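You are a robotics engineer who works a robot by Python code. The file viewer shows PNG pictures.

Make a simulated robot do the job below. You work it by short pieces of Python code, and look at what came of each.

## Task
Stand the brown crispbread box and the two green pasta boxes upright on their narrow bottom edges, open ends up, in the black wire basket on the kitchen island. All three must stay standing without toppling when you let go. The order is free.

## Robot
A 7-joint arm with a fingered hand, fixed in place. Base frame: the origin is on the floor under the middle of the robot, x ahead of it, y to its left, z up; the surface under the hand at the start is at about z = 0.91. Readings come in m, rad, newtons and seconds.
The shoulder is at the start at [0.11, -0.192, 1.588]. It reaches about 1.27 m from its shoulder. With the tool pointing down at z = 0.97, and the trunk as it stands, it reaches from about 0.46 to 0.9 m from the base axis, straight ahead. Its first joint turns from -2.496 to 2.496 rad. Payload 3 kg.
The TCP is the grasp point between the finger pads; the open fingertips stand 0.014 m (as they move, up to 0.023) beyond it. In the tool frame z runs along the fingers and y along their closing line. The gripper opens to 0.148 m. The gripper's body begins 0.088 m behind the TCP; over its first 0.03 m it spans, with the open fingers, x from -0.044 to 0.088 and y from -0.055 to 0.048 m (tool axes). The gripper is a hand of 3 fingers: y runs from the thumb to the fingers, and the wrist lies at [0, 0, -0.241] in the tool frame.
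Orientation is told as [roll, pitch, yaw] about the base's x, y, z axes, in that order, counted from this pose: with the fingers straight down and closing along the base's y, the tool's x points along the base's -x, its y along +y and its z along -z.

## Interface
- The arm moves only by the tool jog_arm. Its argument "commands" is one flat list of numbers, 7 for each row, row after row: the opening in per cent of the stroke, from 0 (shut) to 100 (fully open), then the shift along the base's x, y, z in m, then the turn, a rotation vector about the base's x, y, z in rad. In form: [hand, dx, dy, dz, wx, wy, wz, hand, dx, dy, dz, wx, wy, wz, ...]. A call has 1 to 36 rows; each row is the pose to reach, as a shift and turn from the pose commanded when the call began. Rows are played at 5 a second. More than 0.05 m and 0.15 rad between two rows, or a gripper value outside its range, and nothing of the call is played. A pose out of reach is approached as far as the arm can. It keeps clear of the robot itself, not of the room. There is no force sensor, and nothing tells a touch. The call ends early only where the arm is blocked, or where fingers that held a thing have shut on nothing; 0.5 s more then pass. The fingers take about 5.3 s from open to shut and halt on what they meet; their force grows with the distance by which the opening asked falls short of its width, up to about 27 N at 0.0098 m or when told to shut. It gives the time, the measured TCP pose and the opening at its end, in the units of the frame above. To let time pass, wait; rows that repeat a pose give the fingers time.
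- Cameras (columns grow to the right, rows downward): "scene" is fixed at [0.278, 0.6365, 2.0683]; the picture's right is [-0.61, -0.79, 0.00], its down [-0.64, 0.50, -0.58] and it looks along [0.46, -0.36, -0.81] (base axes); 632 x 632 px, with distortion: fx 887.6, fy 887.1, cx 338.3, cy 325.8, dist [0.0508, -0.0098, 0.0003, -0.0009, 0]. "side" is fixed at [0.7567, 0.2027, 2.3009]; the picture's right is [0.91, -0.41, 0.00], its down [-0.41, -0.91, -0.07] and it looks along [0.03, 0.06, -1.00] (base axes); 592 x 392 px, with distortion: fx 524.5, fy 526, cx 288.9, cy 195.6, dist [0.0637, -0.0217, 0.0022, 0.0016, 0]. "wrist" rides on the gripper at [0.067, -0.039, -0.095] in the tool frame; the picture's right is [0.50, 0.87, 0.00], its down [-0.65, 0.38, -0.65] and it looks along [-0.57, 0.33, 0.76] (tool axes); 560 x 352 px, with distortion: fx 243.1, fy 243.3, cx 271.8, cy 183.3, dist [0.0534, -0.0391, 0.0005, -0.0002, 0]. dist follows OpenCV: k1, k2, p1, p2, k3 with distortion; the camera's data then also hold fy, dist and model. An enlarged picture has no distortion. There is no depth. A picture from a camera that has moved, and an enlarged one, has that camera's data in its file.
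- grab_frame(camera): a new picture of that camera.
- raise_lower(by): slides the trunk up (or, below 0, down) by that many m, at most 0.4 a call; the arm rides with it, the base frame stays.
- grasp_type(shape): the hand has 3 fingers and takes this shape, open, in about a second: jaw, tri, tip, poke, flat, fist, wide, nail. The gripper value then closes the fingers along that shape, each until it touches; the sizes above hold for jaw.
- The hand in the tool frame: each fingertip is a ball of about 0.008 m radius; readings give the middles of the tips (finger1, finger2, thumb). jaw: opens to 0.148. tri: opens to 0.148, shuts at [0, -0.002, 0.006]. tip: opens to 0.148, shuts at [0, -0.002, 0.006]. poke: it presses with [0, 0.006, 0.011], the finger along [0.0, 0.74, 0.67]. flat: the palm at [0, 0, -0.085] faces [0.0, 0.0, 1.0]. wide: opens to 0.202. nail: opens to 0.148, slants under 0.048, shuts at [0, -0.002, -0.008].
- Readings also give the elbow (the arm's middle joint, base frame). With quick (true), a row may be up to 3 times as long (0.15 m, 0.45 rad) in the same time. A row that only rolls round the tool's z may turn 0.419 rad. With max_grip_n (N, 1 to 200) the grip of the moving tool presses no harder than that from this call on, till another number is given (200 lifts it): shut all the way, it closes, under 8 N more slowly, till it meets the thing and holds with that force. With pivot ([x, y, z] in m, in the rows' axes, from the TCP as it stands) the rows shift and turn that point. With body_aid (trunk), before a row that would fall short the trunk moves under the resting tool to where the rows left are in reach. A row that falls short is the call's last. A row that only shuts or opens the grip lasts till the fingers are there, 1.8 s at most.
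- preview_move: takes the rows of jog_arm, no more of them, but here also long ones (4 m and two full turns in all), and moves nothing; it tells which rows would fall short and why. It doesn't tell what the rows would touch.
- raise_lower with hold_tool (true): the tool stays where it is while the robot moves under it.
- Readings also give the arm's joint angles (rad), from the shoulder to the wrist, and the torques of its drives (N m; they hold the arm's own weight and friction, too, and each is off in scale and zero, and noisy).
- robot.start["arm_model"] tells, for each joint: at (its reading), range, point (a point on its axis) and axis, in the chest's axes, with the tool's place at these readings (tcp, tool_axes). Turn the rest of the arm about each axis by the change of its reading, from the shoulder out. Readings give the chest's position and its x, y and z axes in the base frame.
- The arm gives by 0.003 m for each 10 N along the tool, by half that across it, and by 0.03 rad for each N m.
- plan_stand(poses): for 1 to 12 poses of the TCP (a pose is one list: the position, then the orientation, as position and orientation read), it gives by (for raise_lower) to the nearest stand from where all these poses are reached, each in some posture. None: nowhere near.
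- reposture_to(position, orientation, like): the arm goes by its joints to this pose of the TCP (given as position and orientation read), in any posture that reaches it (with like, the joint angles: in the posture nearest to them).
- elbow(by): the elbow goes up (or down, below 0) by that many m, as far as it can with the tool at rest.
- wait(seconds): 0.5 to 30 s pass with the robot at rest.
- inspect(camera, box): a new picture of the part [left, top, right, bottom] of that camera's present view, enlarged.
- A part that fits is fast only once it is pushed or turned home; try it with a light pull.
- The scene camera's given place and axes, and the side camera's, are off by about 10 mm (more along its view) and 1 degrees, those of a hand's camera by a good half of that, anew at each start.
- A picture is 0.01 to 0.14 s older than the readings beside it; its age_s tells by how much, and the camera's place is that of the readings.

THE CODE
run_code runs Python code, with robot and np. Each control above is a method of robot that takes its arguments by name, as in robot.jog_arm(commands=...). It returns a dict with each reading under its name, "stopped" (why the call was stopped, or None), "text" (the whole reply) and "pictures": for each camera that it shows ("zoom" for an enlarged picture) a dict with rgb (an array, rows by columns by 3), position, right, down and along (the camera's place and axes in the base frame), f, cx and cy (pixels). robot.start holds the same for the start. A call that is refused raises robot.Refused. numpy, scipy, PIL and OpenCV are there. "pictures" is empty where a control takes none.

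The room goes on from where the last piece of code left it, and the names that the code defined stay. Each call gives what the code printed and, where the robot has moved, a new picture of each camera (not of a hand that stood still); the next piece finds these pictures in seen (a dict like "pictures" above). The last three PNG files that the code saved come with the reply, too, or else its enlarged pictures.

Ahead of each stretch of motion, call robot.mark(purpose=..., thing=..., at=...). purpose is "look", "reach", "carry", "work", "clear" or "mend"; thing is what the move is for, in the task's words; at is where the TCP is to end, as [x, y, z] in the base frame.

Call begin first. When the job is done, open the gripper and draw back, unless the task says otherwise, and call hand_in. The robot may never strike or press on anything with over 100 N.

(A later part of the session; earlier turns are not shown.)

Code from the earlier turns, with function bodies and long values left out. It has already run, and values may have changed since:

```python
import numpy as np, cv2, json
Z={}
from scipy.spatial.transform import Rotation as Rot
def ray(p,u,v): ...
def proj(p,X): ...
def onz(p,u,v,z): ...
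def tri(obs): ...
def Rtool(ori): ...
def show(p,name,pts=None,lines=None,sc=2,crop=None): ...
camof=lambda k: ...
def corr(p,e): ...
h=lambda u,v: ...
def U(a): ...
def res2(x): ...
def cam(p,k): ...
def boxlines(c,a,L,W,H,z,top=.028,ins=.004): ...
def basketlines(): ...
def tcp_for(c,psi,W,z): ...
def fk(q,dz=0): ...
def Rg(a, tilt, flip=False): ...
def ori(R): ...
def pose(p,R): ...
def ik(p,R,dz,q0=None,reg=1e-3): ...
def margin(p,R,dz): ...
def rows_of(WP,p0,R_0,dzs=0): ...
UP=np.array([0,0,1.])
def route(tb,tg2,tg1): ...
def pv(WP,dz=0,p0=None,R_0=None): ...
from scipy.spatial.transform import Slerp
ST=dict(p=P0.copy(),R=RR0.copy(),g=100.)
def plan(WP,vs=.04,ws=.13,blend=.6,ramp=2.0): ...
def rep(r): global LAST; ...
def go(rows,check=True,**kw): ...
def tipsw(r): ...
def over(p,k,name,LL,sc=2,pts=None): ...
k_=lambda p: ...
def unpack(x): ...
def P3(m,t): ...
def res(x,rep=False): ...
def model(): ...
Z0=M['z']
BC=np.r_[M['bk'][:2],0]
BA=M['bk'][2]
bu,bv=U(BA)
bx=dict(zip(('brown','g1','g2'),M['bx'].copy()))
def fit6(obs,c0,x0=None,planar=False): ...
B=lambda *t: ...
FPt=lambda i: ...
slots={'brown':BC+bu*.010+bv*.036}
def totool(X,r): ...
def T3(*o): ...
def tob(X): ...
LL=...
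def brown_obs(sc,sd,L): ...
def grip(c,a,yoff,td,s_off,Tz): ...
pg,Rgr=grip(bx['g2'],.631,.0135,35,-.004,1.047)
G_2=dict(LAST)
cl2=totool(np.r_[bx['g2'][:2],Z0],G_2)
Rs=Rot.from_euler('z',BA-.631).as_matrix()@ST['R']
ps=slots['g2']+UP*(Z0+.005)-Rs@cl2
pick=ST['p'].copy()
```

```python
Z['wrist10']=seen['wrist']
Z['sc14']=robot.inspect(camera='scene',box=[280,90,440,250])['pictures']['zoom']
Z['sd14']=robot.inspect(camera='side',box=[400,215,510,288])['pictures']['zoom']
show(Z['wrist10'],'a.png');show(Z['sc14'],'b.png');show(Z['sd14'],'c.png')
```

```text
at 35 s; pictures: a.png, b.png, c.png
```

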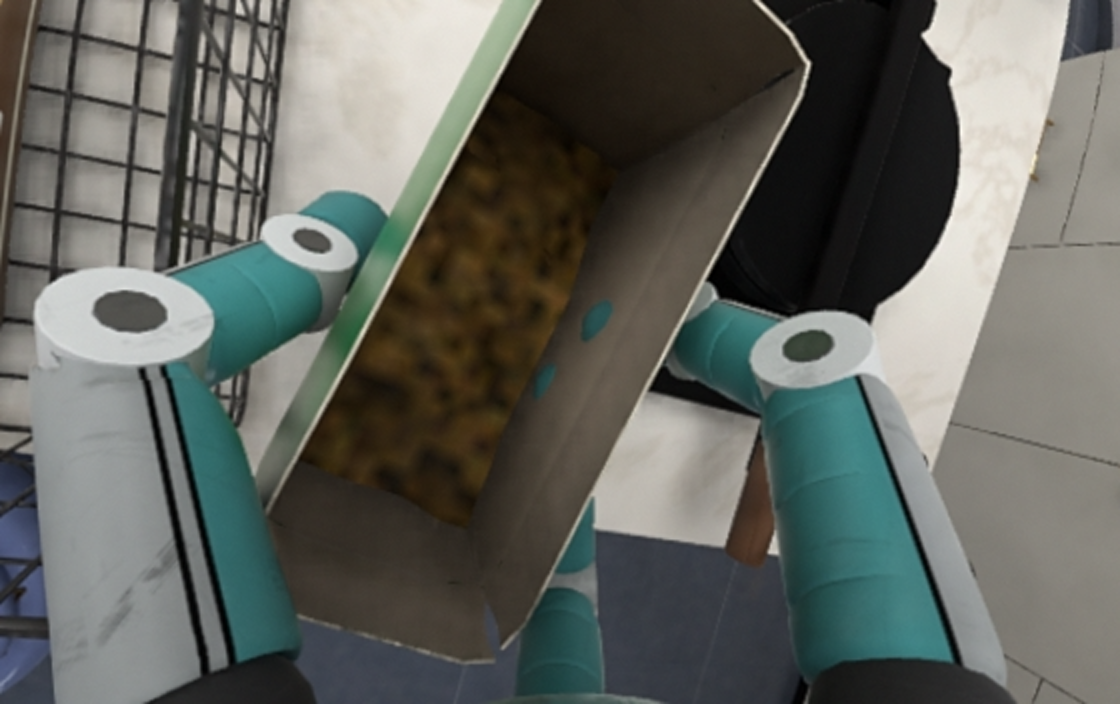

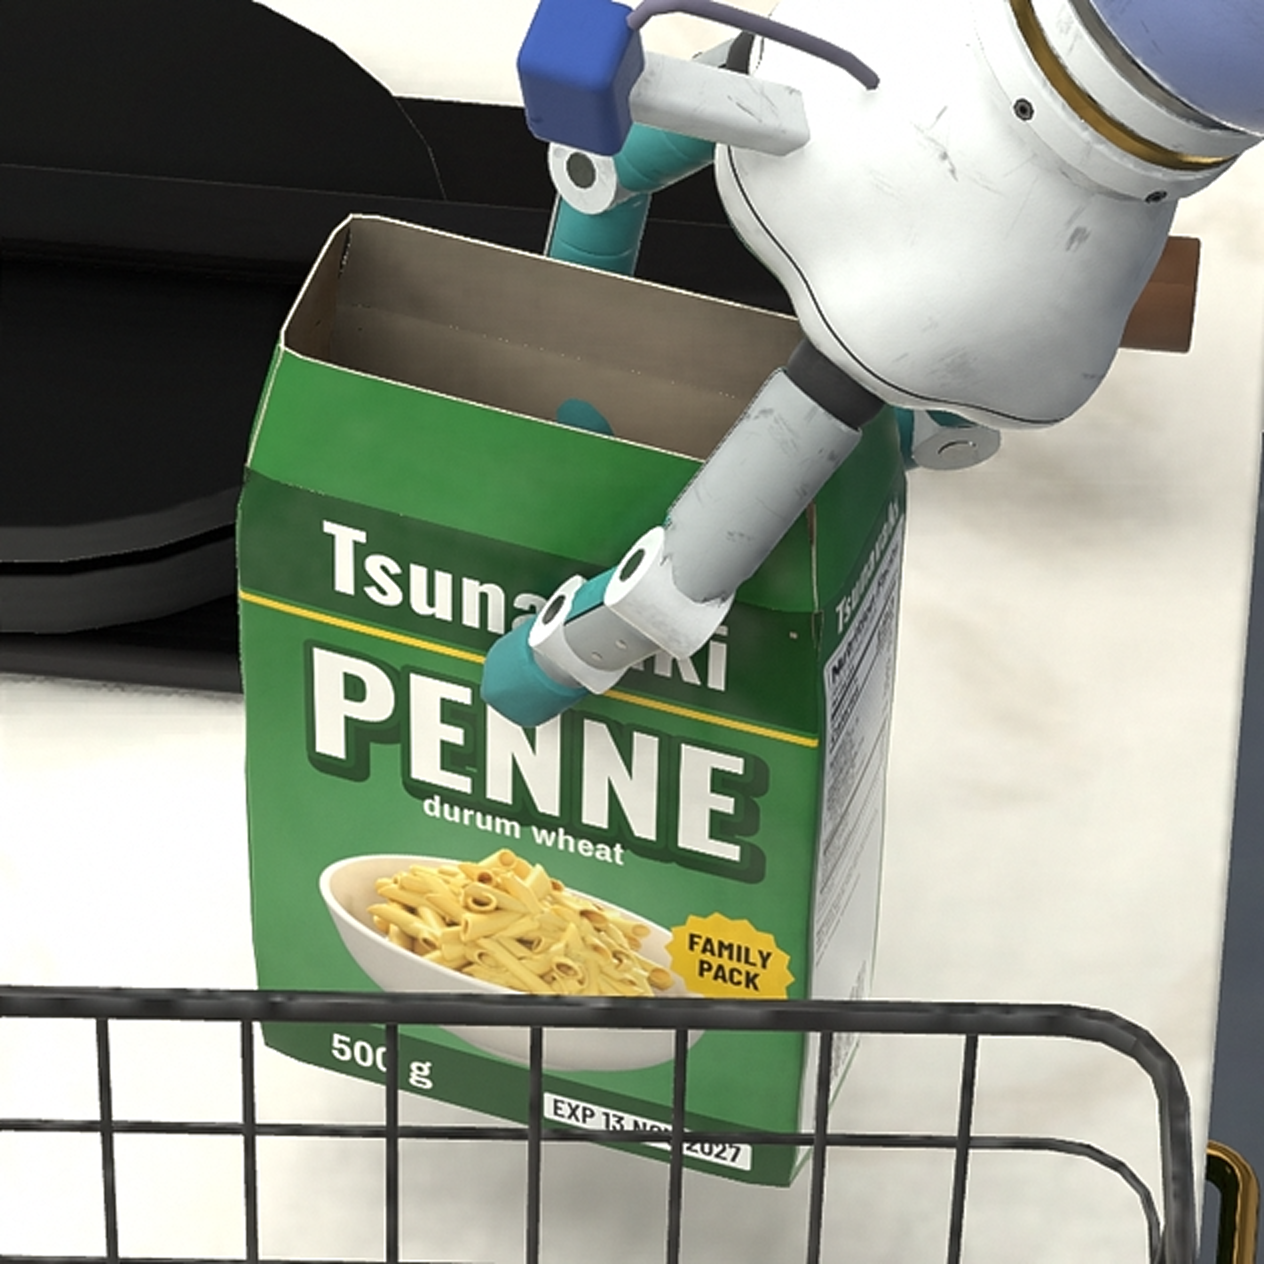

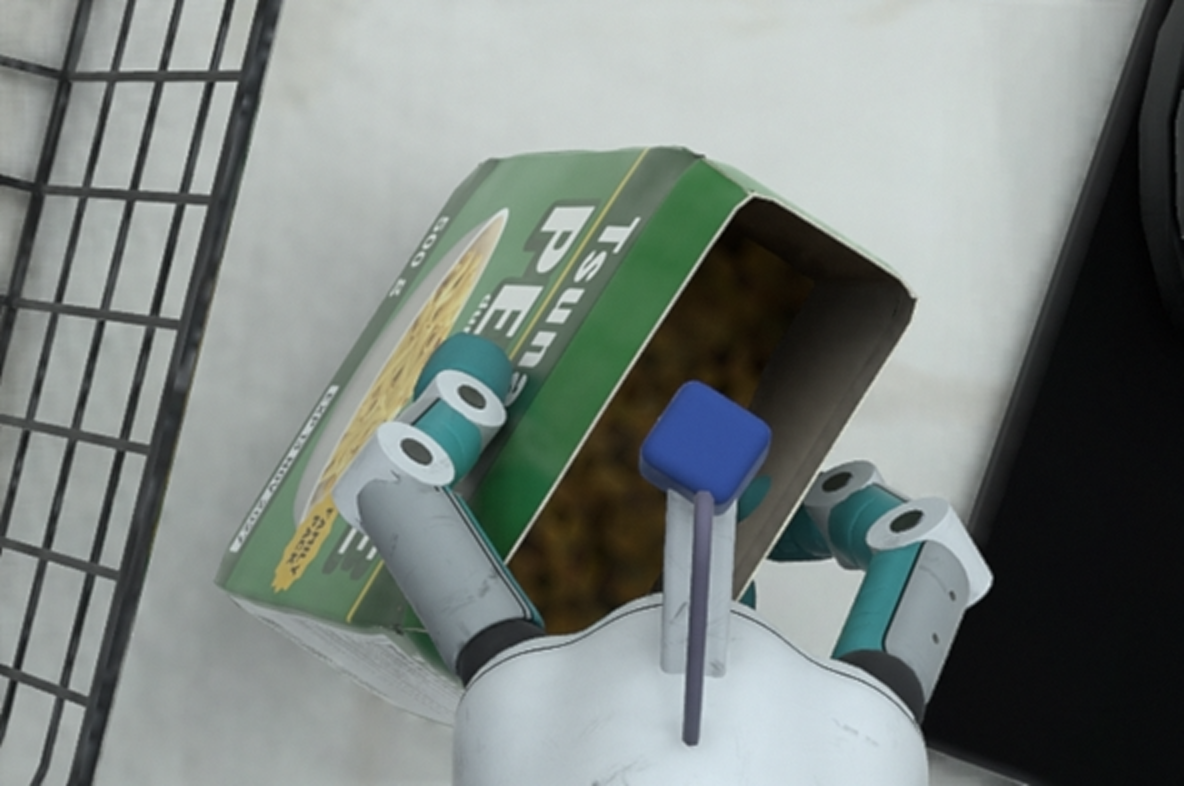

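```python
c2=np.r_[bx['g2'][:2],Z0]
F2=[FPt(5),FPt(6),B(2,1,1,1),B(2,-1,1,1),B(2,1,1,0),B(2,-1,1,0)]
def gobs(k,L,F=F2): return [(k,P,h(*uv)) for P,uv in zip(F,L) if uv is not None]
x_rest=fit6(gobs('sc12',[(279,461),(337,327),(244,582),(808,700),(259,1128),(785,1245)])+gobs('sd3',[(728,190),(894,278),(670,144),None,(476,150),None])+gobs('sdb3',[None,None,None,(871,648),None,(791,623)])+gobs('wrist8',[None,(825,43)]),c2)
x=fit6(gobs('sc14',[(282,344),(352,216),(246,466),(819,612),(267,1043),(792,1186)])+gobs('sd14',[(752,196),(916,299),(701,156),(399,631),(485,160),(215,584)])+gobs('wrist10',[None,(807,63)]),c2,np.array([0,0,.05,0,0,0]))
u2,v2=U(.631);print(x[3:]@u2,x[3:]@v2,x[5])
def inhand(x,c,a,r):
    Rt=Rtool(r['orientation']);Rbx=Rot.from_rotvec(x[3:]).as_matrix()@Rot.from_euler('z',a).as_matrix()
    return totool(c+x[:3],r),Rt.T@Rbx
def place(cl,Rl,slot,z):
    R=Rot.from_euler('z',BA).as_matrix()@Rl.T
    return slot+UP*z-R@cl,R
cl2,Rl2=inhand(x,c2,.631,LAST);ps,Rs=place(cl2,Rl2,slots['g2'],Z0+.005);print(cl2,ps,tob(ps),ori(Rs))
print(pv([(0,pick+UP*.18,ST['R']),(0,ps+UP*.175,Rs),(0,ps,Rs),(0,ps+[.01,.004,0],Rs)],0,ST['p'],ST['R']))
```

```text
fit [ 0.0002 -0.0009 -0.0007 -0.0023 -0.0008  0.    ] res [ 0.9  0.2 -0.  -0.2 -2.4  2.1  4.5  2.3 -0.3  2.4 -0.   1.3  0.1  0.1
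 -0.6  1.3  3.8  1.3  0.4  1.8  1.6 -1.   1.7 -0.4  4.1 -4.6]
fit [-0.0033 -0.0013  0.0488 -0.009  -0.0008 -0.0693] res [ 0.1  0.6  0.6 -2.3 -3.4  4.2  1.5  4.5 -1.8  3.7  0.5  3.5  0.8  0.8
  1.5  2.1  0.6 -1.7 -1.6  2.   0.6  1.8  0.9  1.2  6.  -5.9]
-0.007794964755807402 0.0046629032367660125 -0.06932982356990702
[-0.0794 -0.0145  0.1234] [1.0054 0.1622 1.0582] [ 0.0599 -0.0517  1.0582] [-0.0063  0.6139 -2.1851]
every row is in reach
at 35 s; pictures: scene, wrist, side
```

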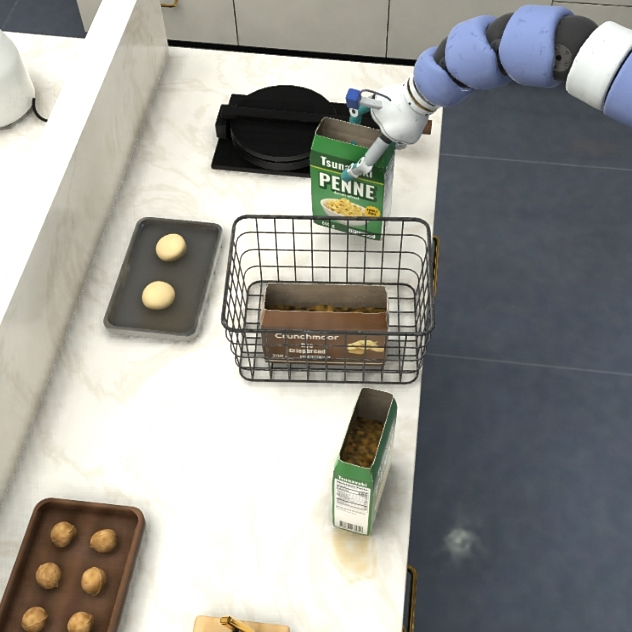

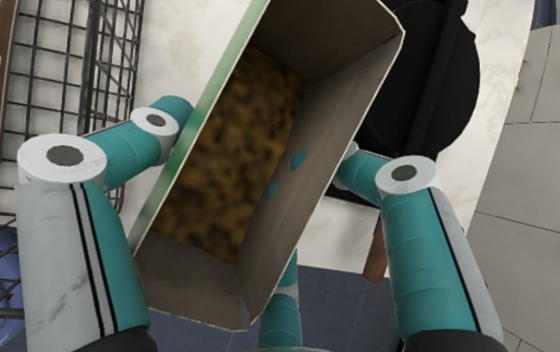

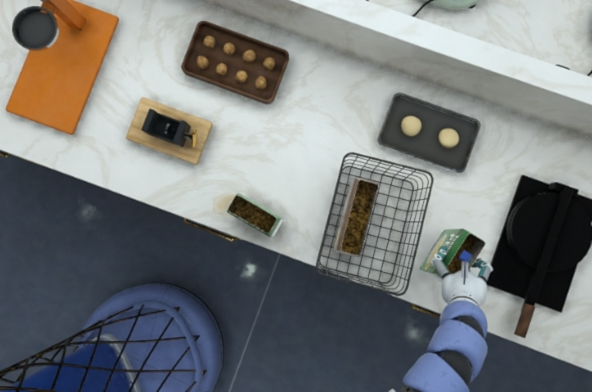

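```python
slots['g2']=BC+bu*.065-bv*.0335
ps,Rs=place(cl2,Rl2,slots['g2'],Z0+.005);ps=ps+[.002,0,0]
robot.mark(purpose='carry',thing='green pasta box',at=[float(x) for x in ps])
rows=plan([(0,pick+UP*.185,ST['R']),(0,ps+UP*.175,Rs),(0,ps+UP*.152,Rs)],vs=.026,ws=.07,blend=.6)
go(rows)
Z['wrist11']=robot.grab_frame(camera='wrist')['pictures']['wrist']
Z['sc15']=robot.inspect(camera='scene',box=[195,105,385,295])['pictures']['zoom']
Z['sd15']=robot.inspect(camera='side',box=[330,145,465,235])['pictures']['zoom']
over(Z['wrist11'],'wrist','a.png',basketlines());show(Z['sc15'],'b.png');show(Z['sd15'],'c.png')
```

```text
16 rows
{'stopped': None, 'clock': 39.5, 'position': [1.0036, 0.162, 1.2114], 'orientation': [-0.006, 0.611, -2.187], 'gripper_width': 0.0606, 'fingertips': [[0.0095, 0.0126, 0.0026], [-0.0141, 0.0125, 0.0009], [-0.001, -0.0525, 0.0059]], 'joint angles': [0.147, 0.543, -0.271, 0.042, 0.354, -0.422, 1.0], 'joint torques': [-0.54, 42.91, -1.08, 16.66, 1.38, 4.38, -0.09], 'chest position': [0.0051, -0.0011, 1.4982]}
err [-0.0019 -0.0018  0.0012] [-0.0025  0.0015 -0.0021]
at 39 s; pictures: scene, wrist, side, a.png, b.png, c.png
```

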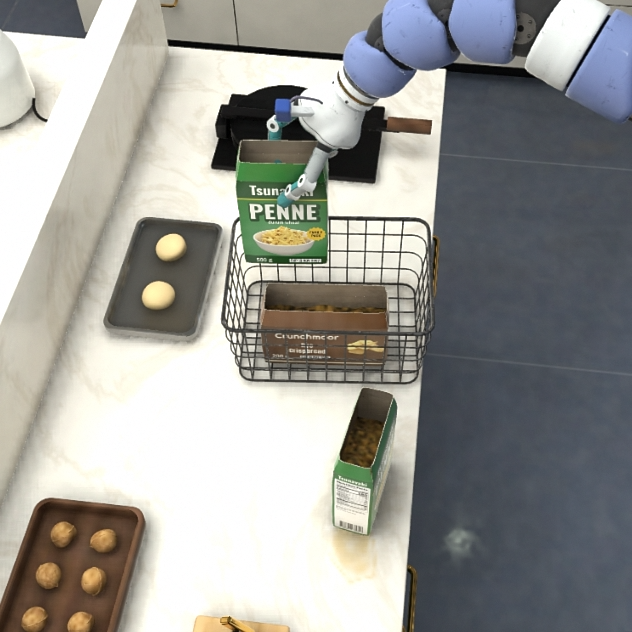

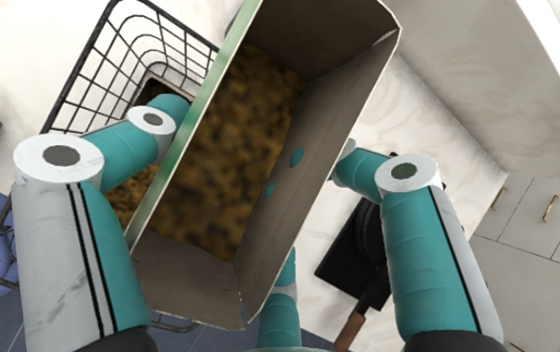

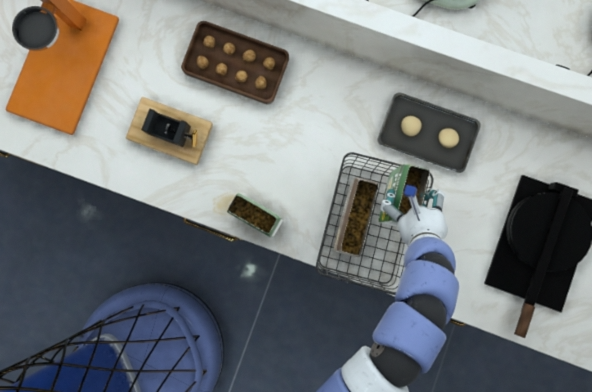

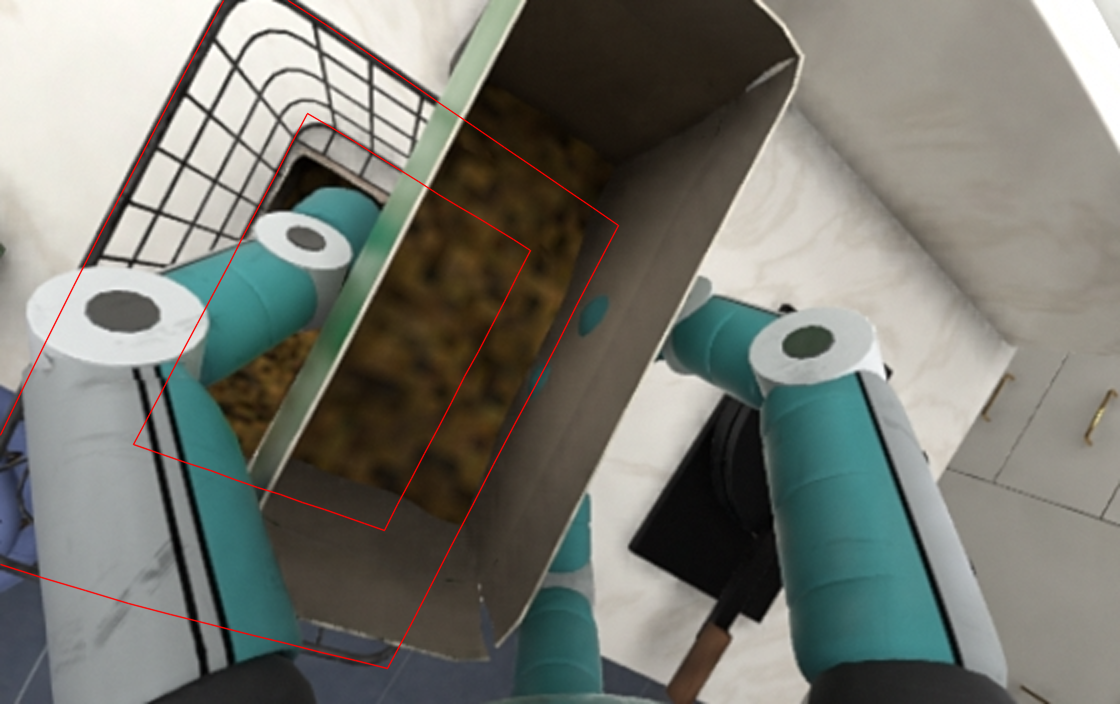

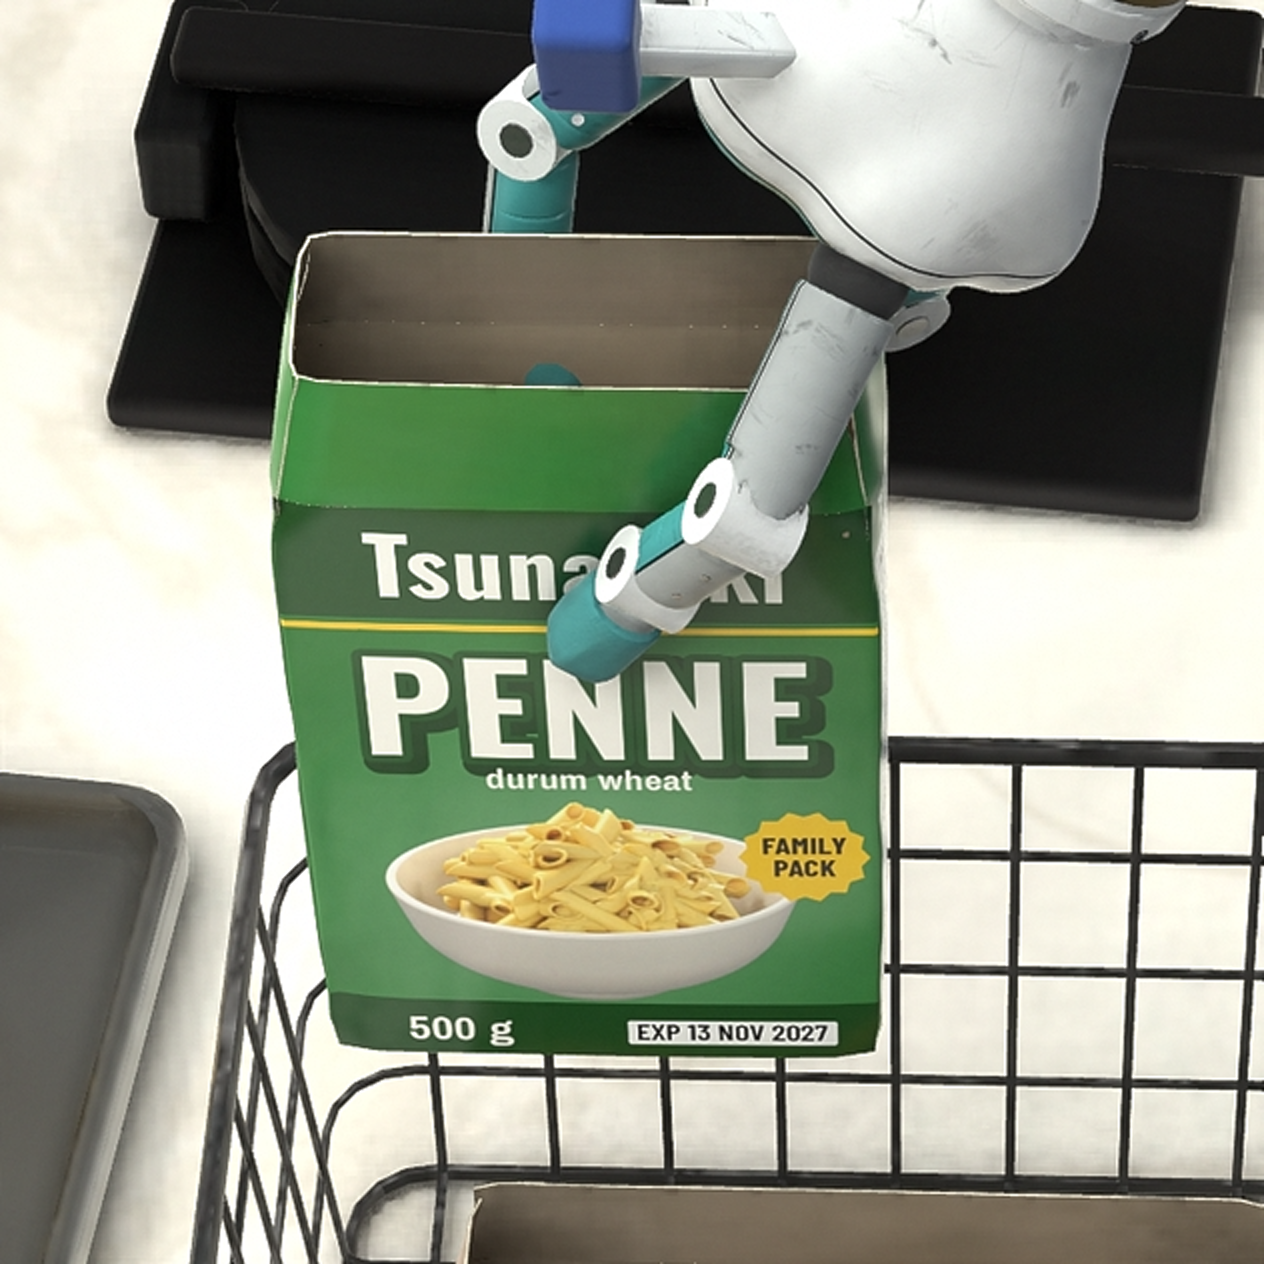

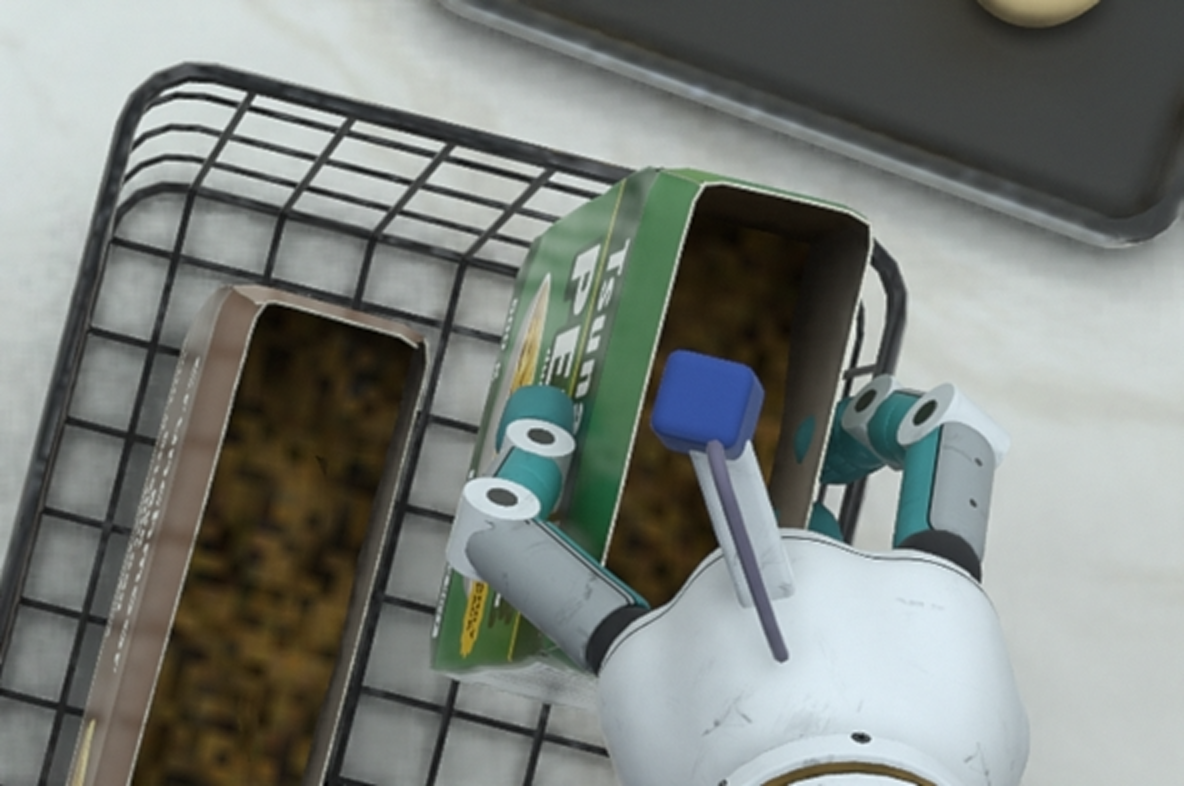

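```python
x=fit6(gobs('sc15',[(293,373),(309,235),(276,500),(871,506),(340,1045),(876,1053)])+gobs('sd15',[(702,184),(870,222),(658,172),None,(535,240),(430,668)])+gobs('wrist11',[None,(802,56)]),c2,np.array([-.06,.17,.16,0,0,.26]))
def tell(x,c,a): print('bottom centre',tob(c+x[:3]),'tilt',(Rot.from_rotvec(x[3:]).as_matrix()[:,2])@np.array([bu,bv]).T,'yaw rel',a+x[5]-BA,'tcp',tob(LAST['position']))
tell(x,c2,.631)
```

```text
fit [-0.0671  0.172   0.1586  0.0044  0.0007  0.2712] res [ 1.2 -0.1  0.3 -1.6 -3.9  3.6  0.4  3.1 -2.1  2.4  0.5  0.5  0.7  2.2
  0.   3.   0.3 -2.4 -0.5  2.5  1.9  2.   6.2 -1.2]
bottom centre [ 0.0627 -0.0331  1.0653] tilt [-0.0025 -0.0036] yaw rel 0.013296375212946576 tcp [ 0.0586 -0.0504  1.2114]
at 39 s; pictures: none, as the robot has not moved
```

```python
ps2=ps+bu*.002-bv*.0005;ps2[2]=1.0555
Rs2=Rot.from_euler('z',-.01).as_matrix()@Rs
robot.mark(purpose='carry',thing='green pasta box',at=[float(x) for x in ps2])
go(plan([(0,ps2+UP*.1,Rs2),(0,ps2,Rs2)],vs=.016,ramp=3))
print(tob(LAST['position']))
Z['sc16']=robot.inspect(camera='scene',box=[210,150,410,350])['pictures']['zoom']
Z['sd16']=robot.inspect(camera='side',box=[330,145,465,235])['pictures']['zoom']
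```

```text
13 rows
{'stopped': None, 'clock': 42.4, 'position': [1.005, 0.1631, 1.0581], 'orientation': [-0.004, 0.612, -2.193], 'gripper_width': 0.0605, 'fingertips': [[0.0095, 0.0126, 0.0026], [-0.0141, 0.0125, 0.0009], [-0.001, -0.0525, 0.0059]], 'joint angles': [-0.009, 0.489, -0.168, 0.012, 0.356, -0.344, 0.848], 'joint torques': [-0.61, 39.91, -3.63, 12.16, 1.24, 2.12, -0.14], 'chest position': [0.0047, -0.0011, 1.4982]}
err [-0.0021 -0.0019  0.0026] [-0.0027 -0.0004  0.0008]
[ 0.0603 -0.0508  1.0581]
at 42 s; pictures: scene, wrist, side, 210_zoom.png, 211_zoom.png
```

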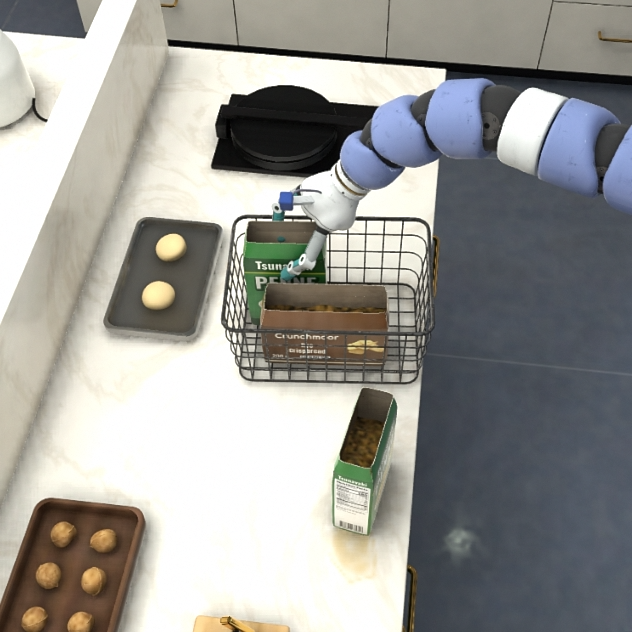

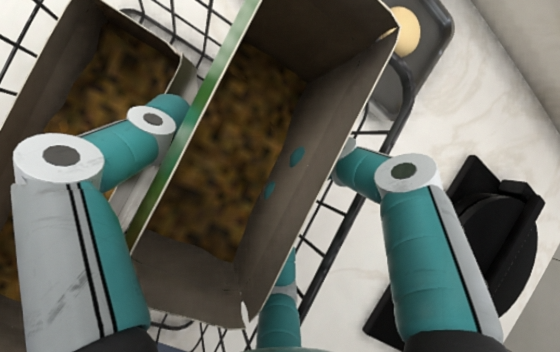

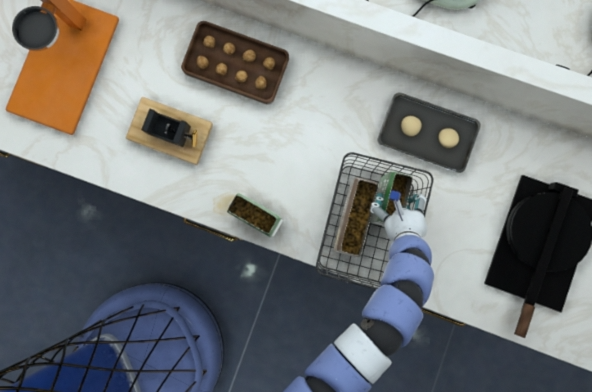

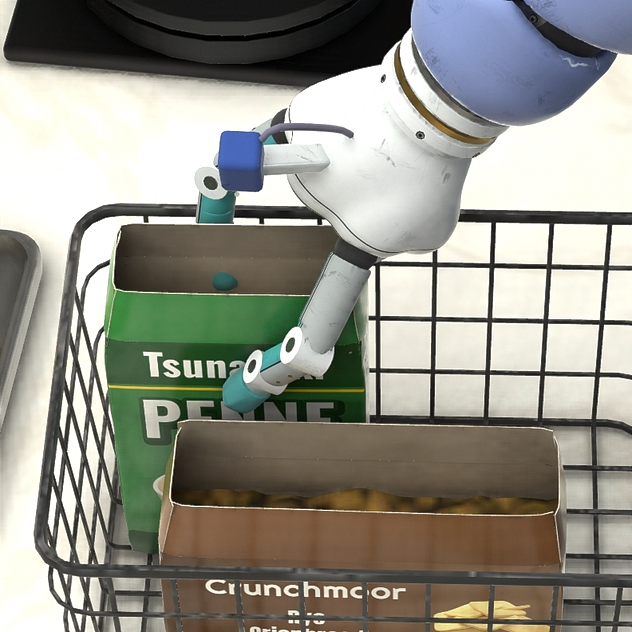

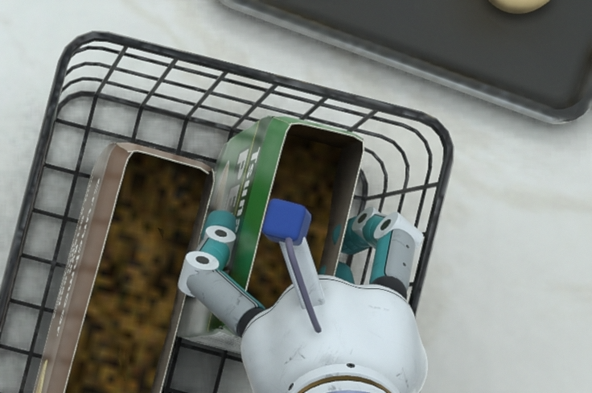

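```python
up1=ST['p']+UP*.105+bv*.004-bu*.012
robot.mark(purpose='clear',thing='green pasta box',at=[float(x) for x in up1])
go([(65,ST['p'].copy(),ST['R'])],check=False)
Z['wrist12']=robot.grab_frame(camera='wrist')['pictures']['wrist']
Z['sd17']=robot.inspect(camera='side',box=[330,145,465,235])['pictures']['zoom']
```

```text
1 rows
{'stopped': None, 'clock': 44.1, 'position': [1.0055, 0.1643, 1.0554], 'orientation': [-0.006, 0.61, -2.196], 'gripper_width': 0.0997, 'fingertips': [[0.0495, 0.0288, 0.007], [-0.048, 0.0276, 0.0055], [-0.0005, -0.0583, 0.006]], 'joint angles': [-0.017, 0.489, -0.161, 0.012, 0.363, -0.346, 0.843], 'joint torques': [-0.33, 30.02, -1.81, 4.89, 0.85, 0.67, -0.16], 'chest position': [0.004, -0.0003, 1.4986]}
err [-0.0016 -0.0007 -0.0001] [-0.0033  0.0021 -0.0011]
at 44 s; pictures: scene, wrist, side, 215_zoom.png
```

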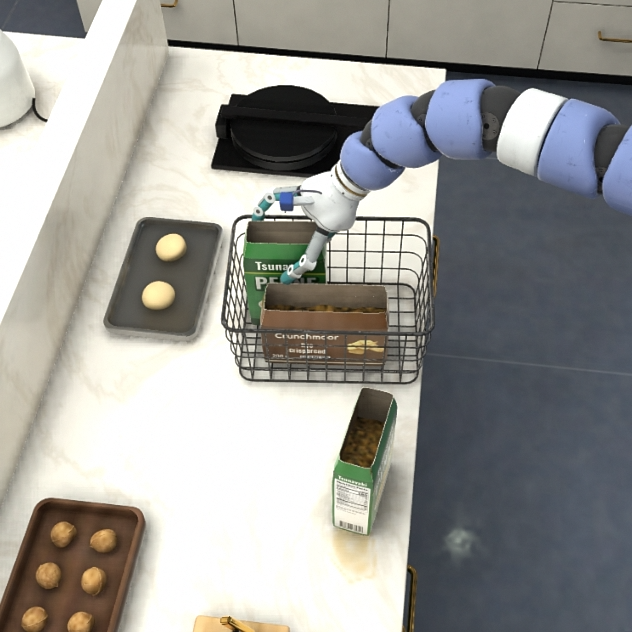

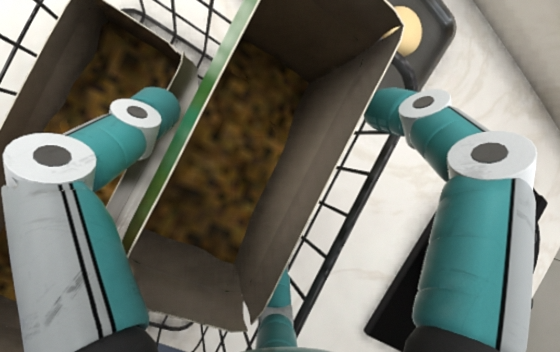

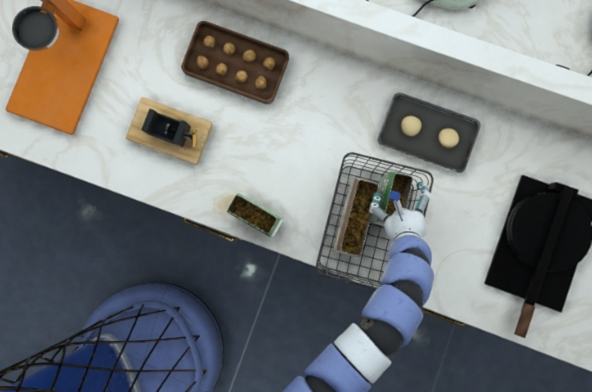

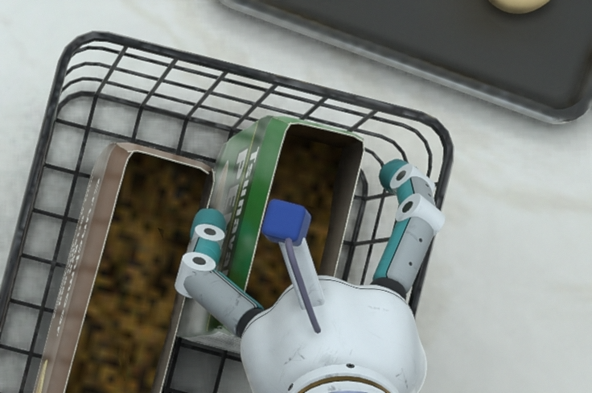

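```python
a1=bx['g1'][2]+np.pi
pg,Rgr=grip(bx['g1'],a1,.0155,12,0,1.049)
slots['g1']=BC-bu*.0645-bv*.0335
p2,R2=grip(slots['g1'],BA,.0175,12,0,1.054)
pre=pg+UP*.09
t=pv([(70,up1,ST['R']),(80,pre+UP*.03,Rgr),(70,pg,Rgr),(70,pg+UP*.185,Rgr),(70,p2+UP*.18,R2),(70,p2,R2),(70,p2+[.015,.005,0],R2)],0,ST['p'],ST['R']);print(t)
assert t.startswith('every')
robot.mark(purpose='clear',thing='green pasta box',at=[float(x) for x in up1])
go(plan([(66,ST['p']+UP*.025+bv*.003,ST['R']),(72,up1,ST['R'])],vs=.02))
robot.mark(purpose='reach',thing='green pasta box',at=[float(x) for x in pg])
Rm=Slerp([0,1],Rot.from_matrix([ST['R'],Rgr]))(.15).as_matrix()
mid=ST['p']*.85+pre*.15;mid[2]=1.18
go(plan([(74,mid,Rm),(80,pre+UP*.035,Rgr),(80,pre,Rgr)],vs=.032,ws=.11))
Z['wrist13']=robot.grab_frame(camera='wrist')['pictures']['wrist']
Z['sc18']=robot.inspect(camera='scene',box=[210,190,440,400])['pictures']['zoom']
Z['sd18']=robot.inspect(camera='side',box=[270,148,495,298])['pictures']['zoom']
LL=basketlines()+boxlines(bx['g1'][:2],*bx['g1'][2:],Z0,top=.03,ins=.005)
over(Z['wrist13'],'wrist','a.png',LL,pts=tipsw(LAST));over(Z['sc18'],'scene','b.png',basketlines());over(Z['sd18'],'side','c.png',basketlines())
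```

```text
every row is in reach
8 rows
{'stopped': None, 'clock': 46.9, 'position': [0.9943, 0.1577, 1.1613], 'orientation': [-0.006, 0.61, -2.196], 'gripper_width': 0.1051, 'fingertips': [[0.0515, 0.031, 0.0062], [-0.0536, 0.03, 0.0064], [0.0004, -0.0613, 0.0065]], 'joint angles': [0.223, 0.518, -0.323, 0.04, 0.311, -0.398, 1.005], 'joint torques': [-1.01, 26.25, -1.82, 5.31, 0.96, 0.27, -0.19], 'chest position': [0.0041, -0.0005, 1.4982]}
err [-0.0021 -0.0005  0.0008] [-0.0033  0.0021 -0.0011]
15 rows
{'stopped': None, 'clock': 50.9, 'position': [0.6893, 0.2888, 1.1446], 'orientation': [-0.002, 0.208, -0.954], 'gripper_width': 0.1185, 'fingertips': [[0.0581, 0.0322, 0.0067], [-0.0583, 0.0334, 0.0058], [0.0002, -0.0673, 0.0054]], 'joint angles': [0.262, 0.543, -0.572, 0.056, 0.257, -0.585, 0.321], 'joint torques': [-0.36, 17.69, -0.65, 4.62, 0.75, -0.21, -0.19], 'chest position': [0.0021, -0.0002, 1.4965]}
err [-0.0039  0.      0.0007] [-0.0023  0.0008  0.0011]
at 51 s; pictures: scene, wrist, side, a.png, b.png, c.png
```

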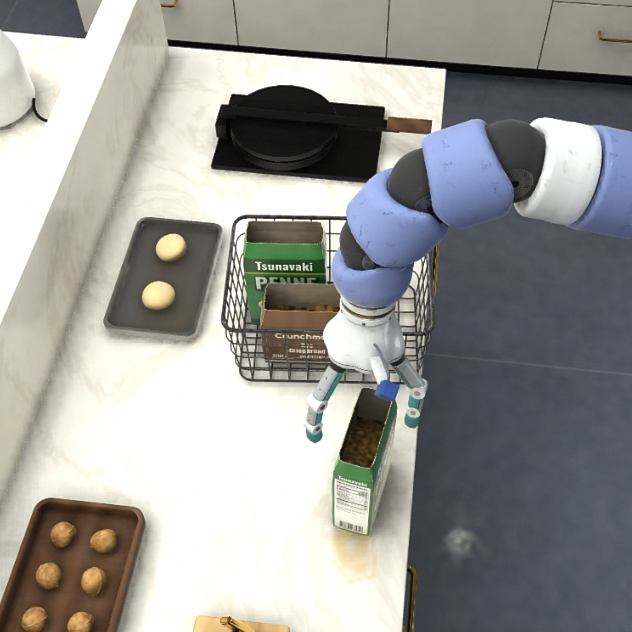

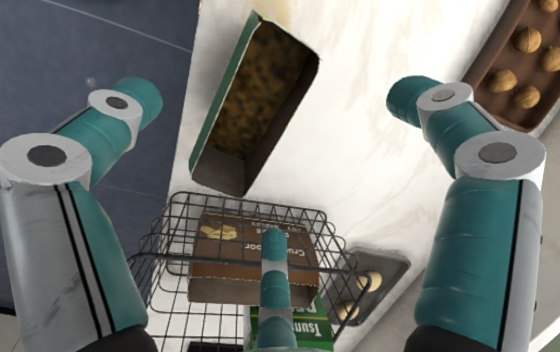

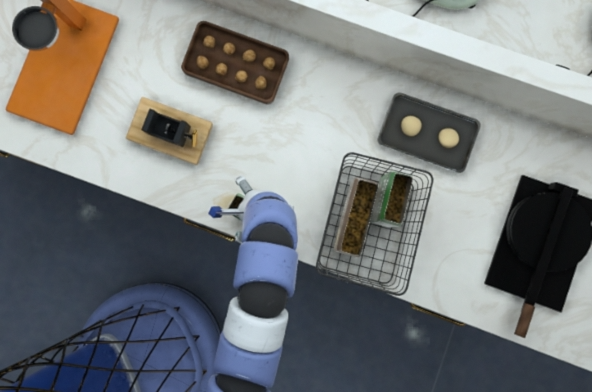

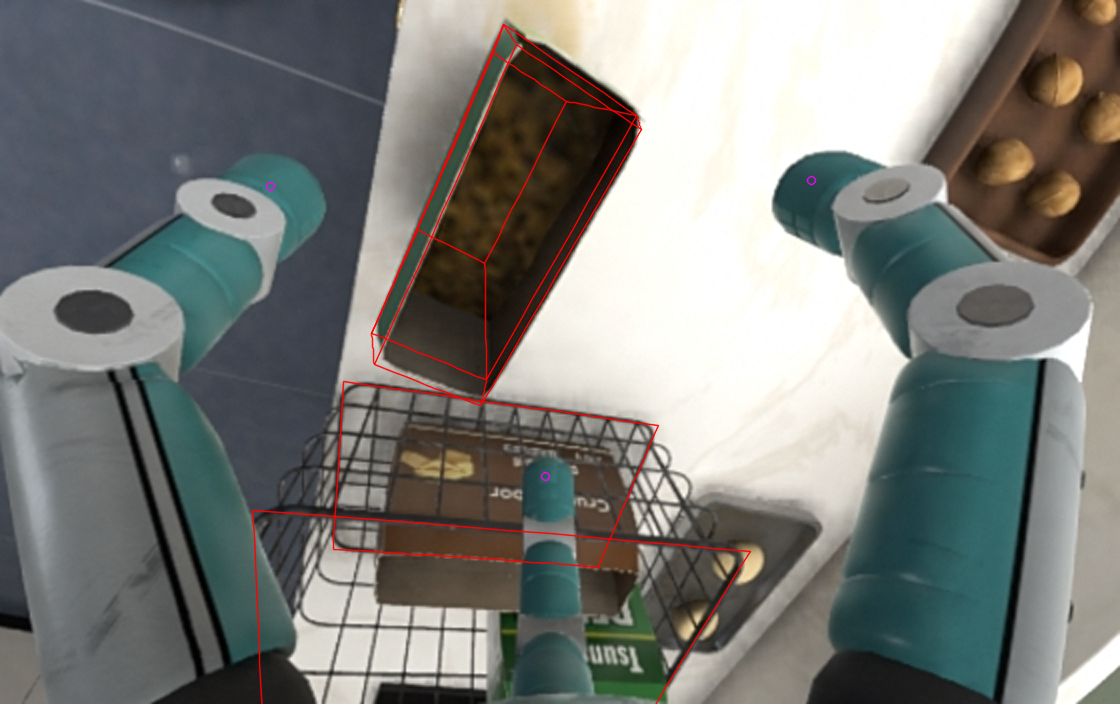

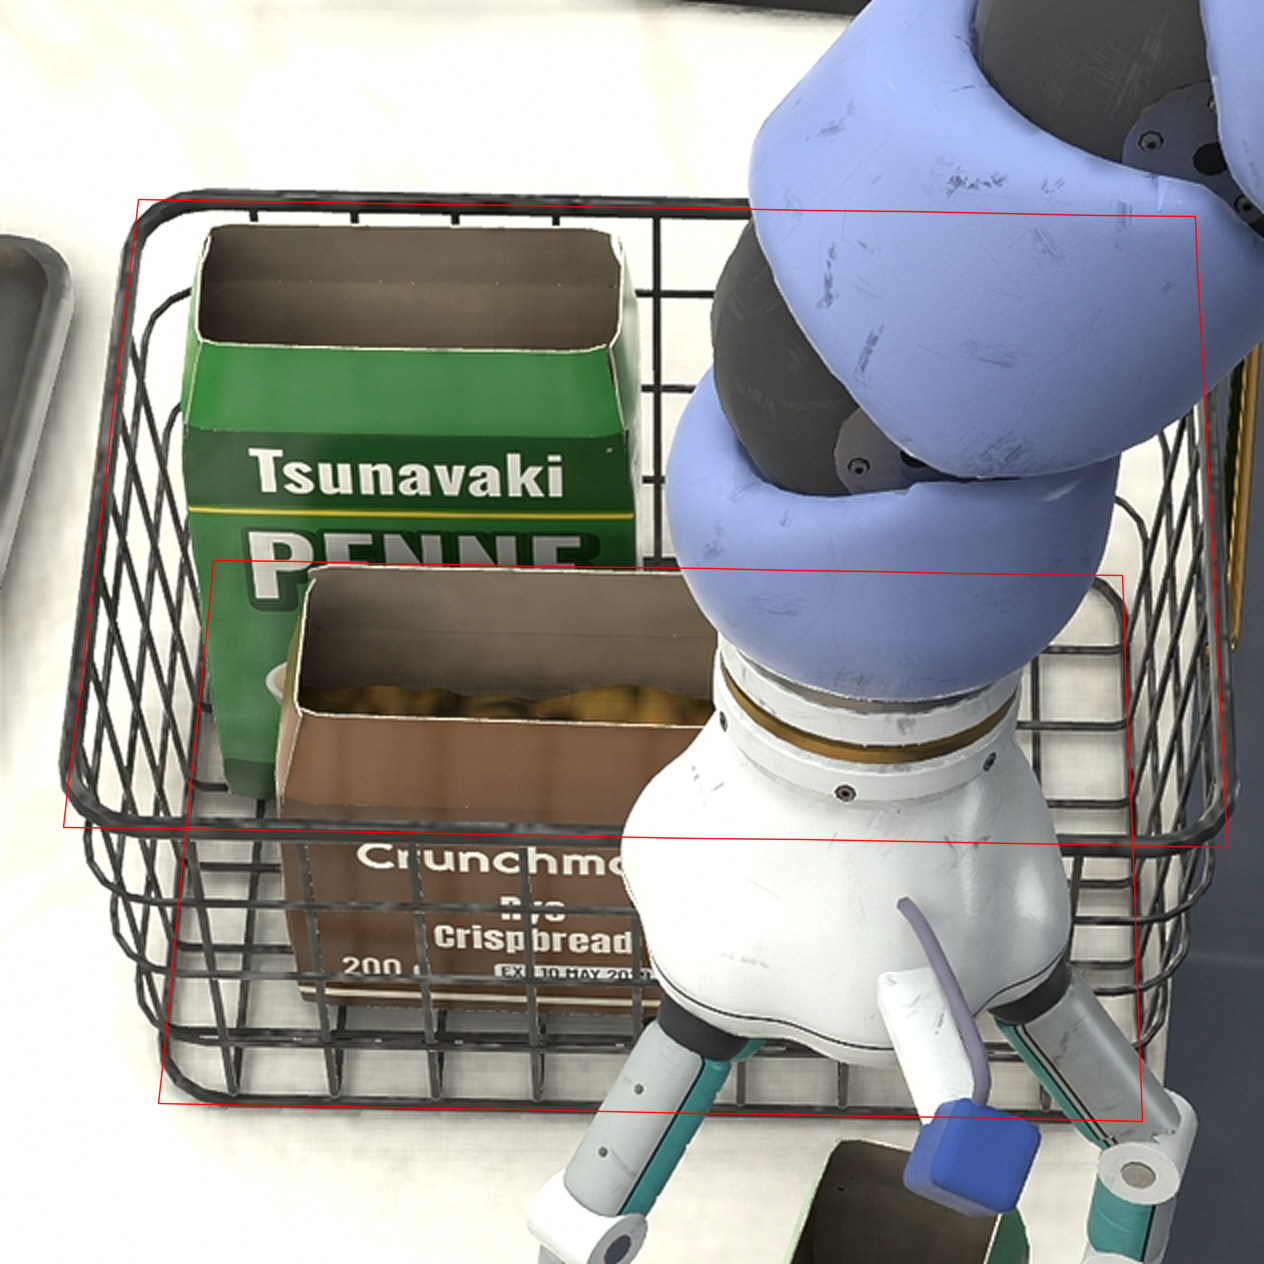

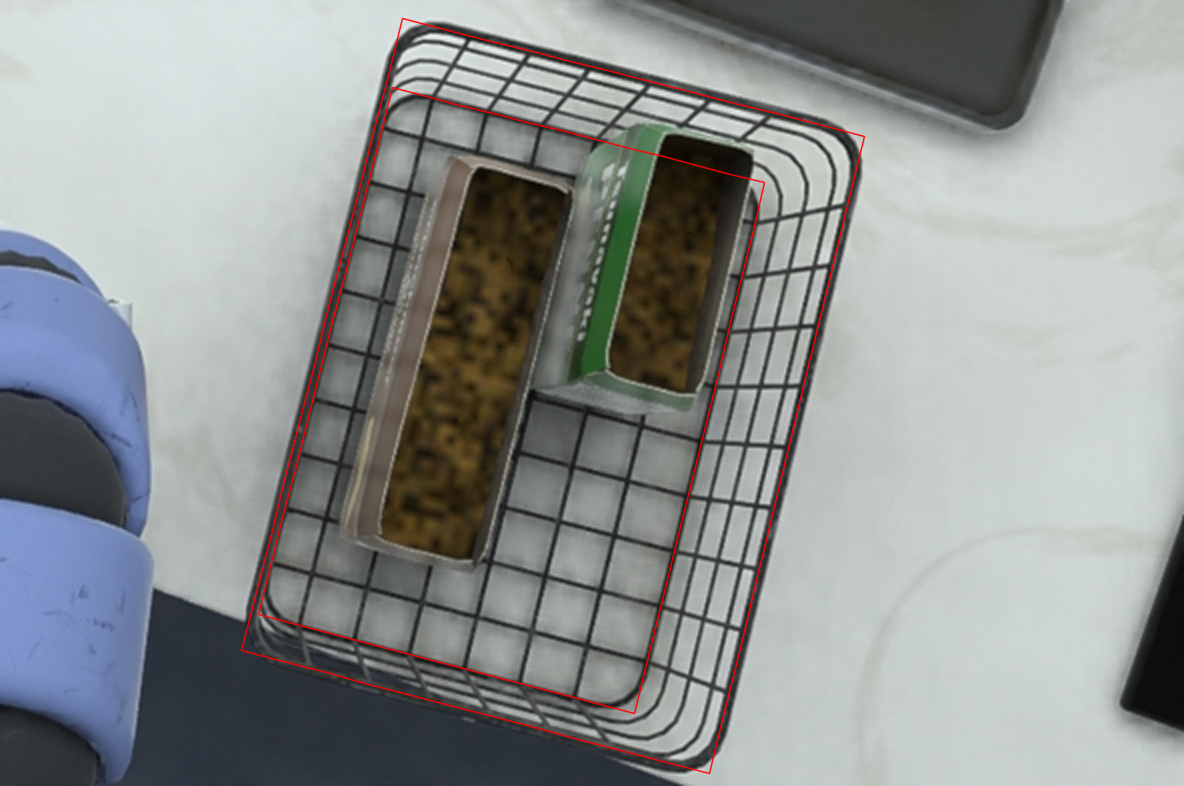

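```python
x=fit6(gobs('sc18',[(198,337),(210,229),(186,429),(624,432),(229,792)])+gobs('sd18',[(665,133),(753,150),(640,125),(582,376)]),c2,np.array([-.06,.17,0,0,0,.26]));tell(x,c2,.631)
pg=pg+[.003,0,0]
robot.mark(purpose='reach',thing='green pasta box',at=[float(x) for x in pg])
go(plan([(80,pg+UP*.05,Rgr),(72,pg,Rgr)],vs=.016))
Z['wrist14']=robot.grab_frame(camera='wrist')['pictures']['wrist']
over(Z['wrist14'],'wrist','a.png',LL,pts=tipsw(LAST))
```

```text
fit [-0.0642  0.1734  0.006  -0.0097 -0.0048  0.2694] res [ 0.3  0.7 -0.7 -2.3 -3.8  0.7  2.1  0.4  0.3  0.3 -0.3 -0.3 -0.7  1.6
  1.8 -2.   0.3  1.8]
bottom centre [ 0.0656 -0.0344  0.9127] tilt [0.0031 0.0103] yaw rel 0.011524099202419702 tcp [-0.0411  0.2735  1.1446]
8 rows
{'stopped': None, 'clock': 53.0, 'position': [0.6948, 0.2894, 1.0545], 'orientation': [-0.003, 0.208, -0.954], 'gripper_width': 0.1026, 'fingertips': [[0.0529, 0.0305, 0.006], [-0.0526, 0.0306, 0.0061], [0.0008, -0.0609, 0.0066]], 'joint angles': [0.234, 0.525, -0.557, 0.003, 0.208, -0.511, 0.26], 'joint torques': [-0.36, 18.82, -1.95, 4.77, 0.79, -0.04, -0.15], 'chest position': [0.0021, -0.0002, 1.4965]}
err [-0.0014  0.0006  0.0006] [-0.0029  0.0016  0.0013]
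at 53 s; pictures: scene, wrist, side, a.png
```

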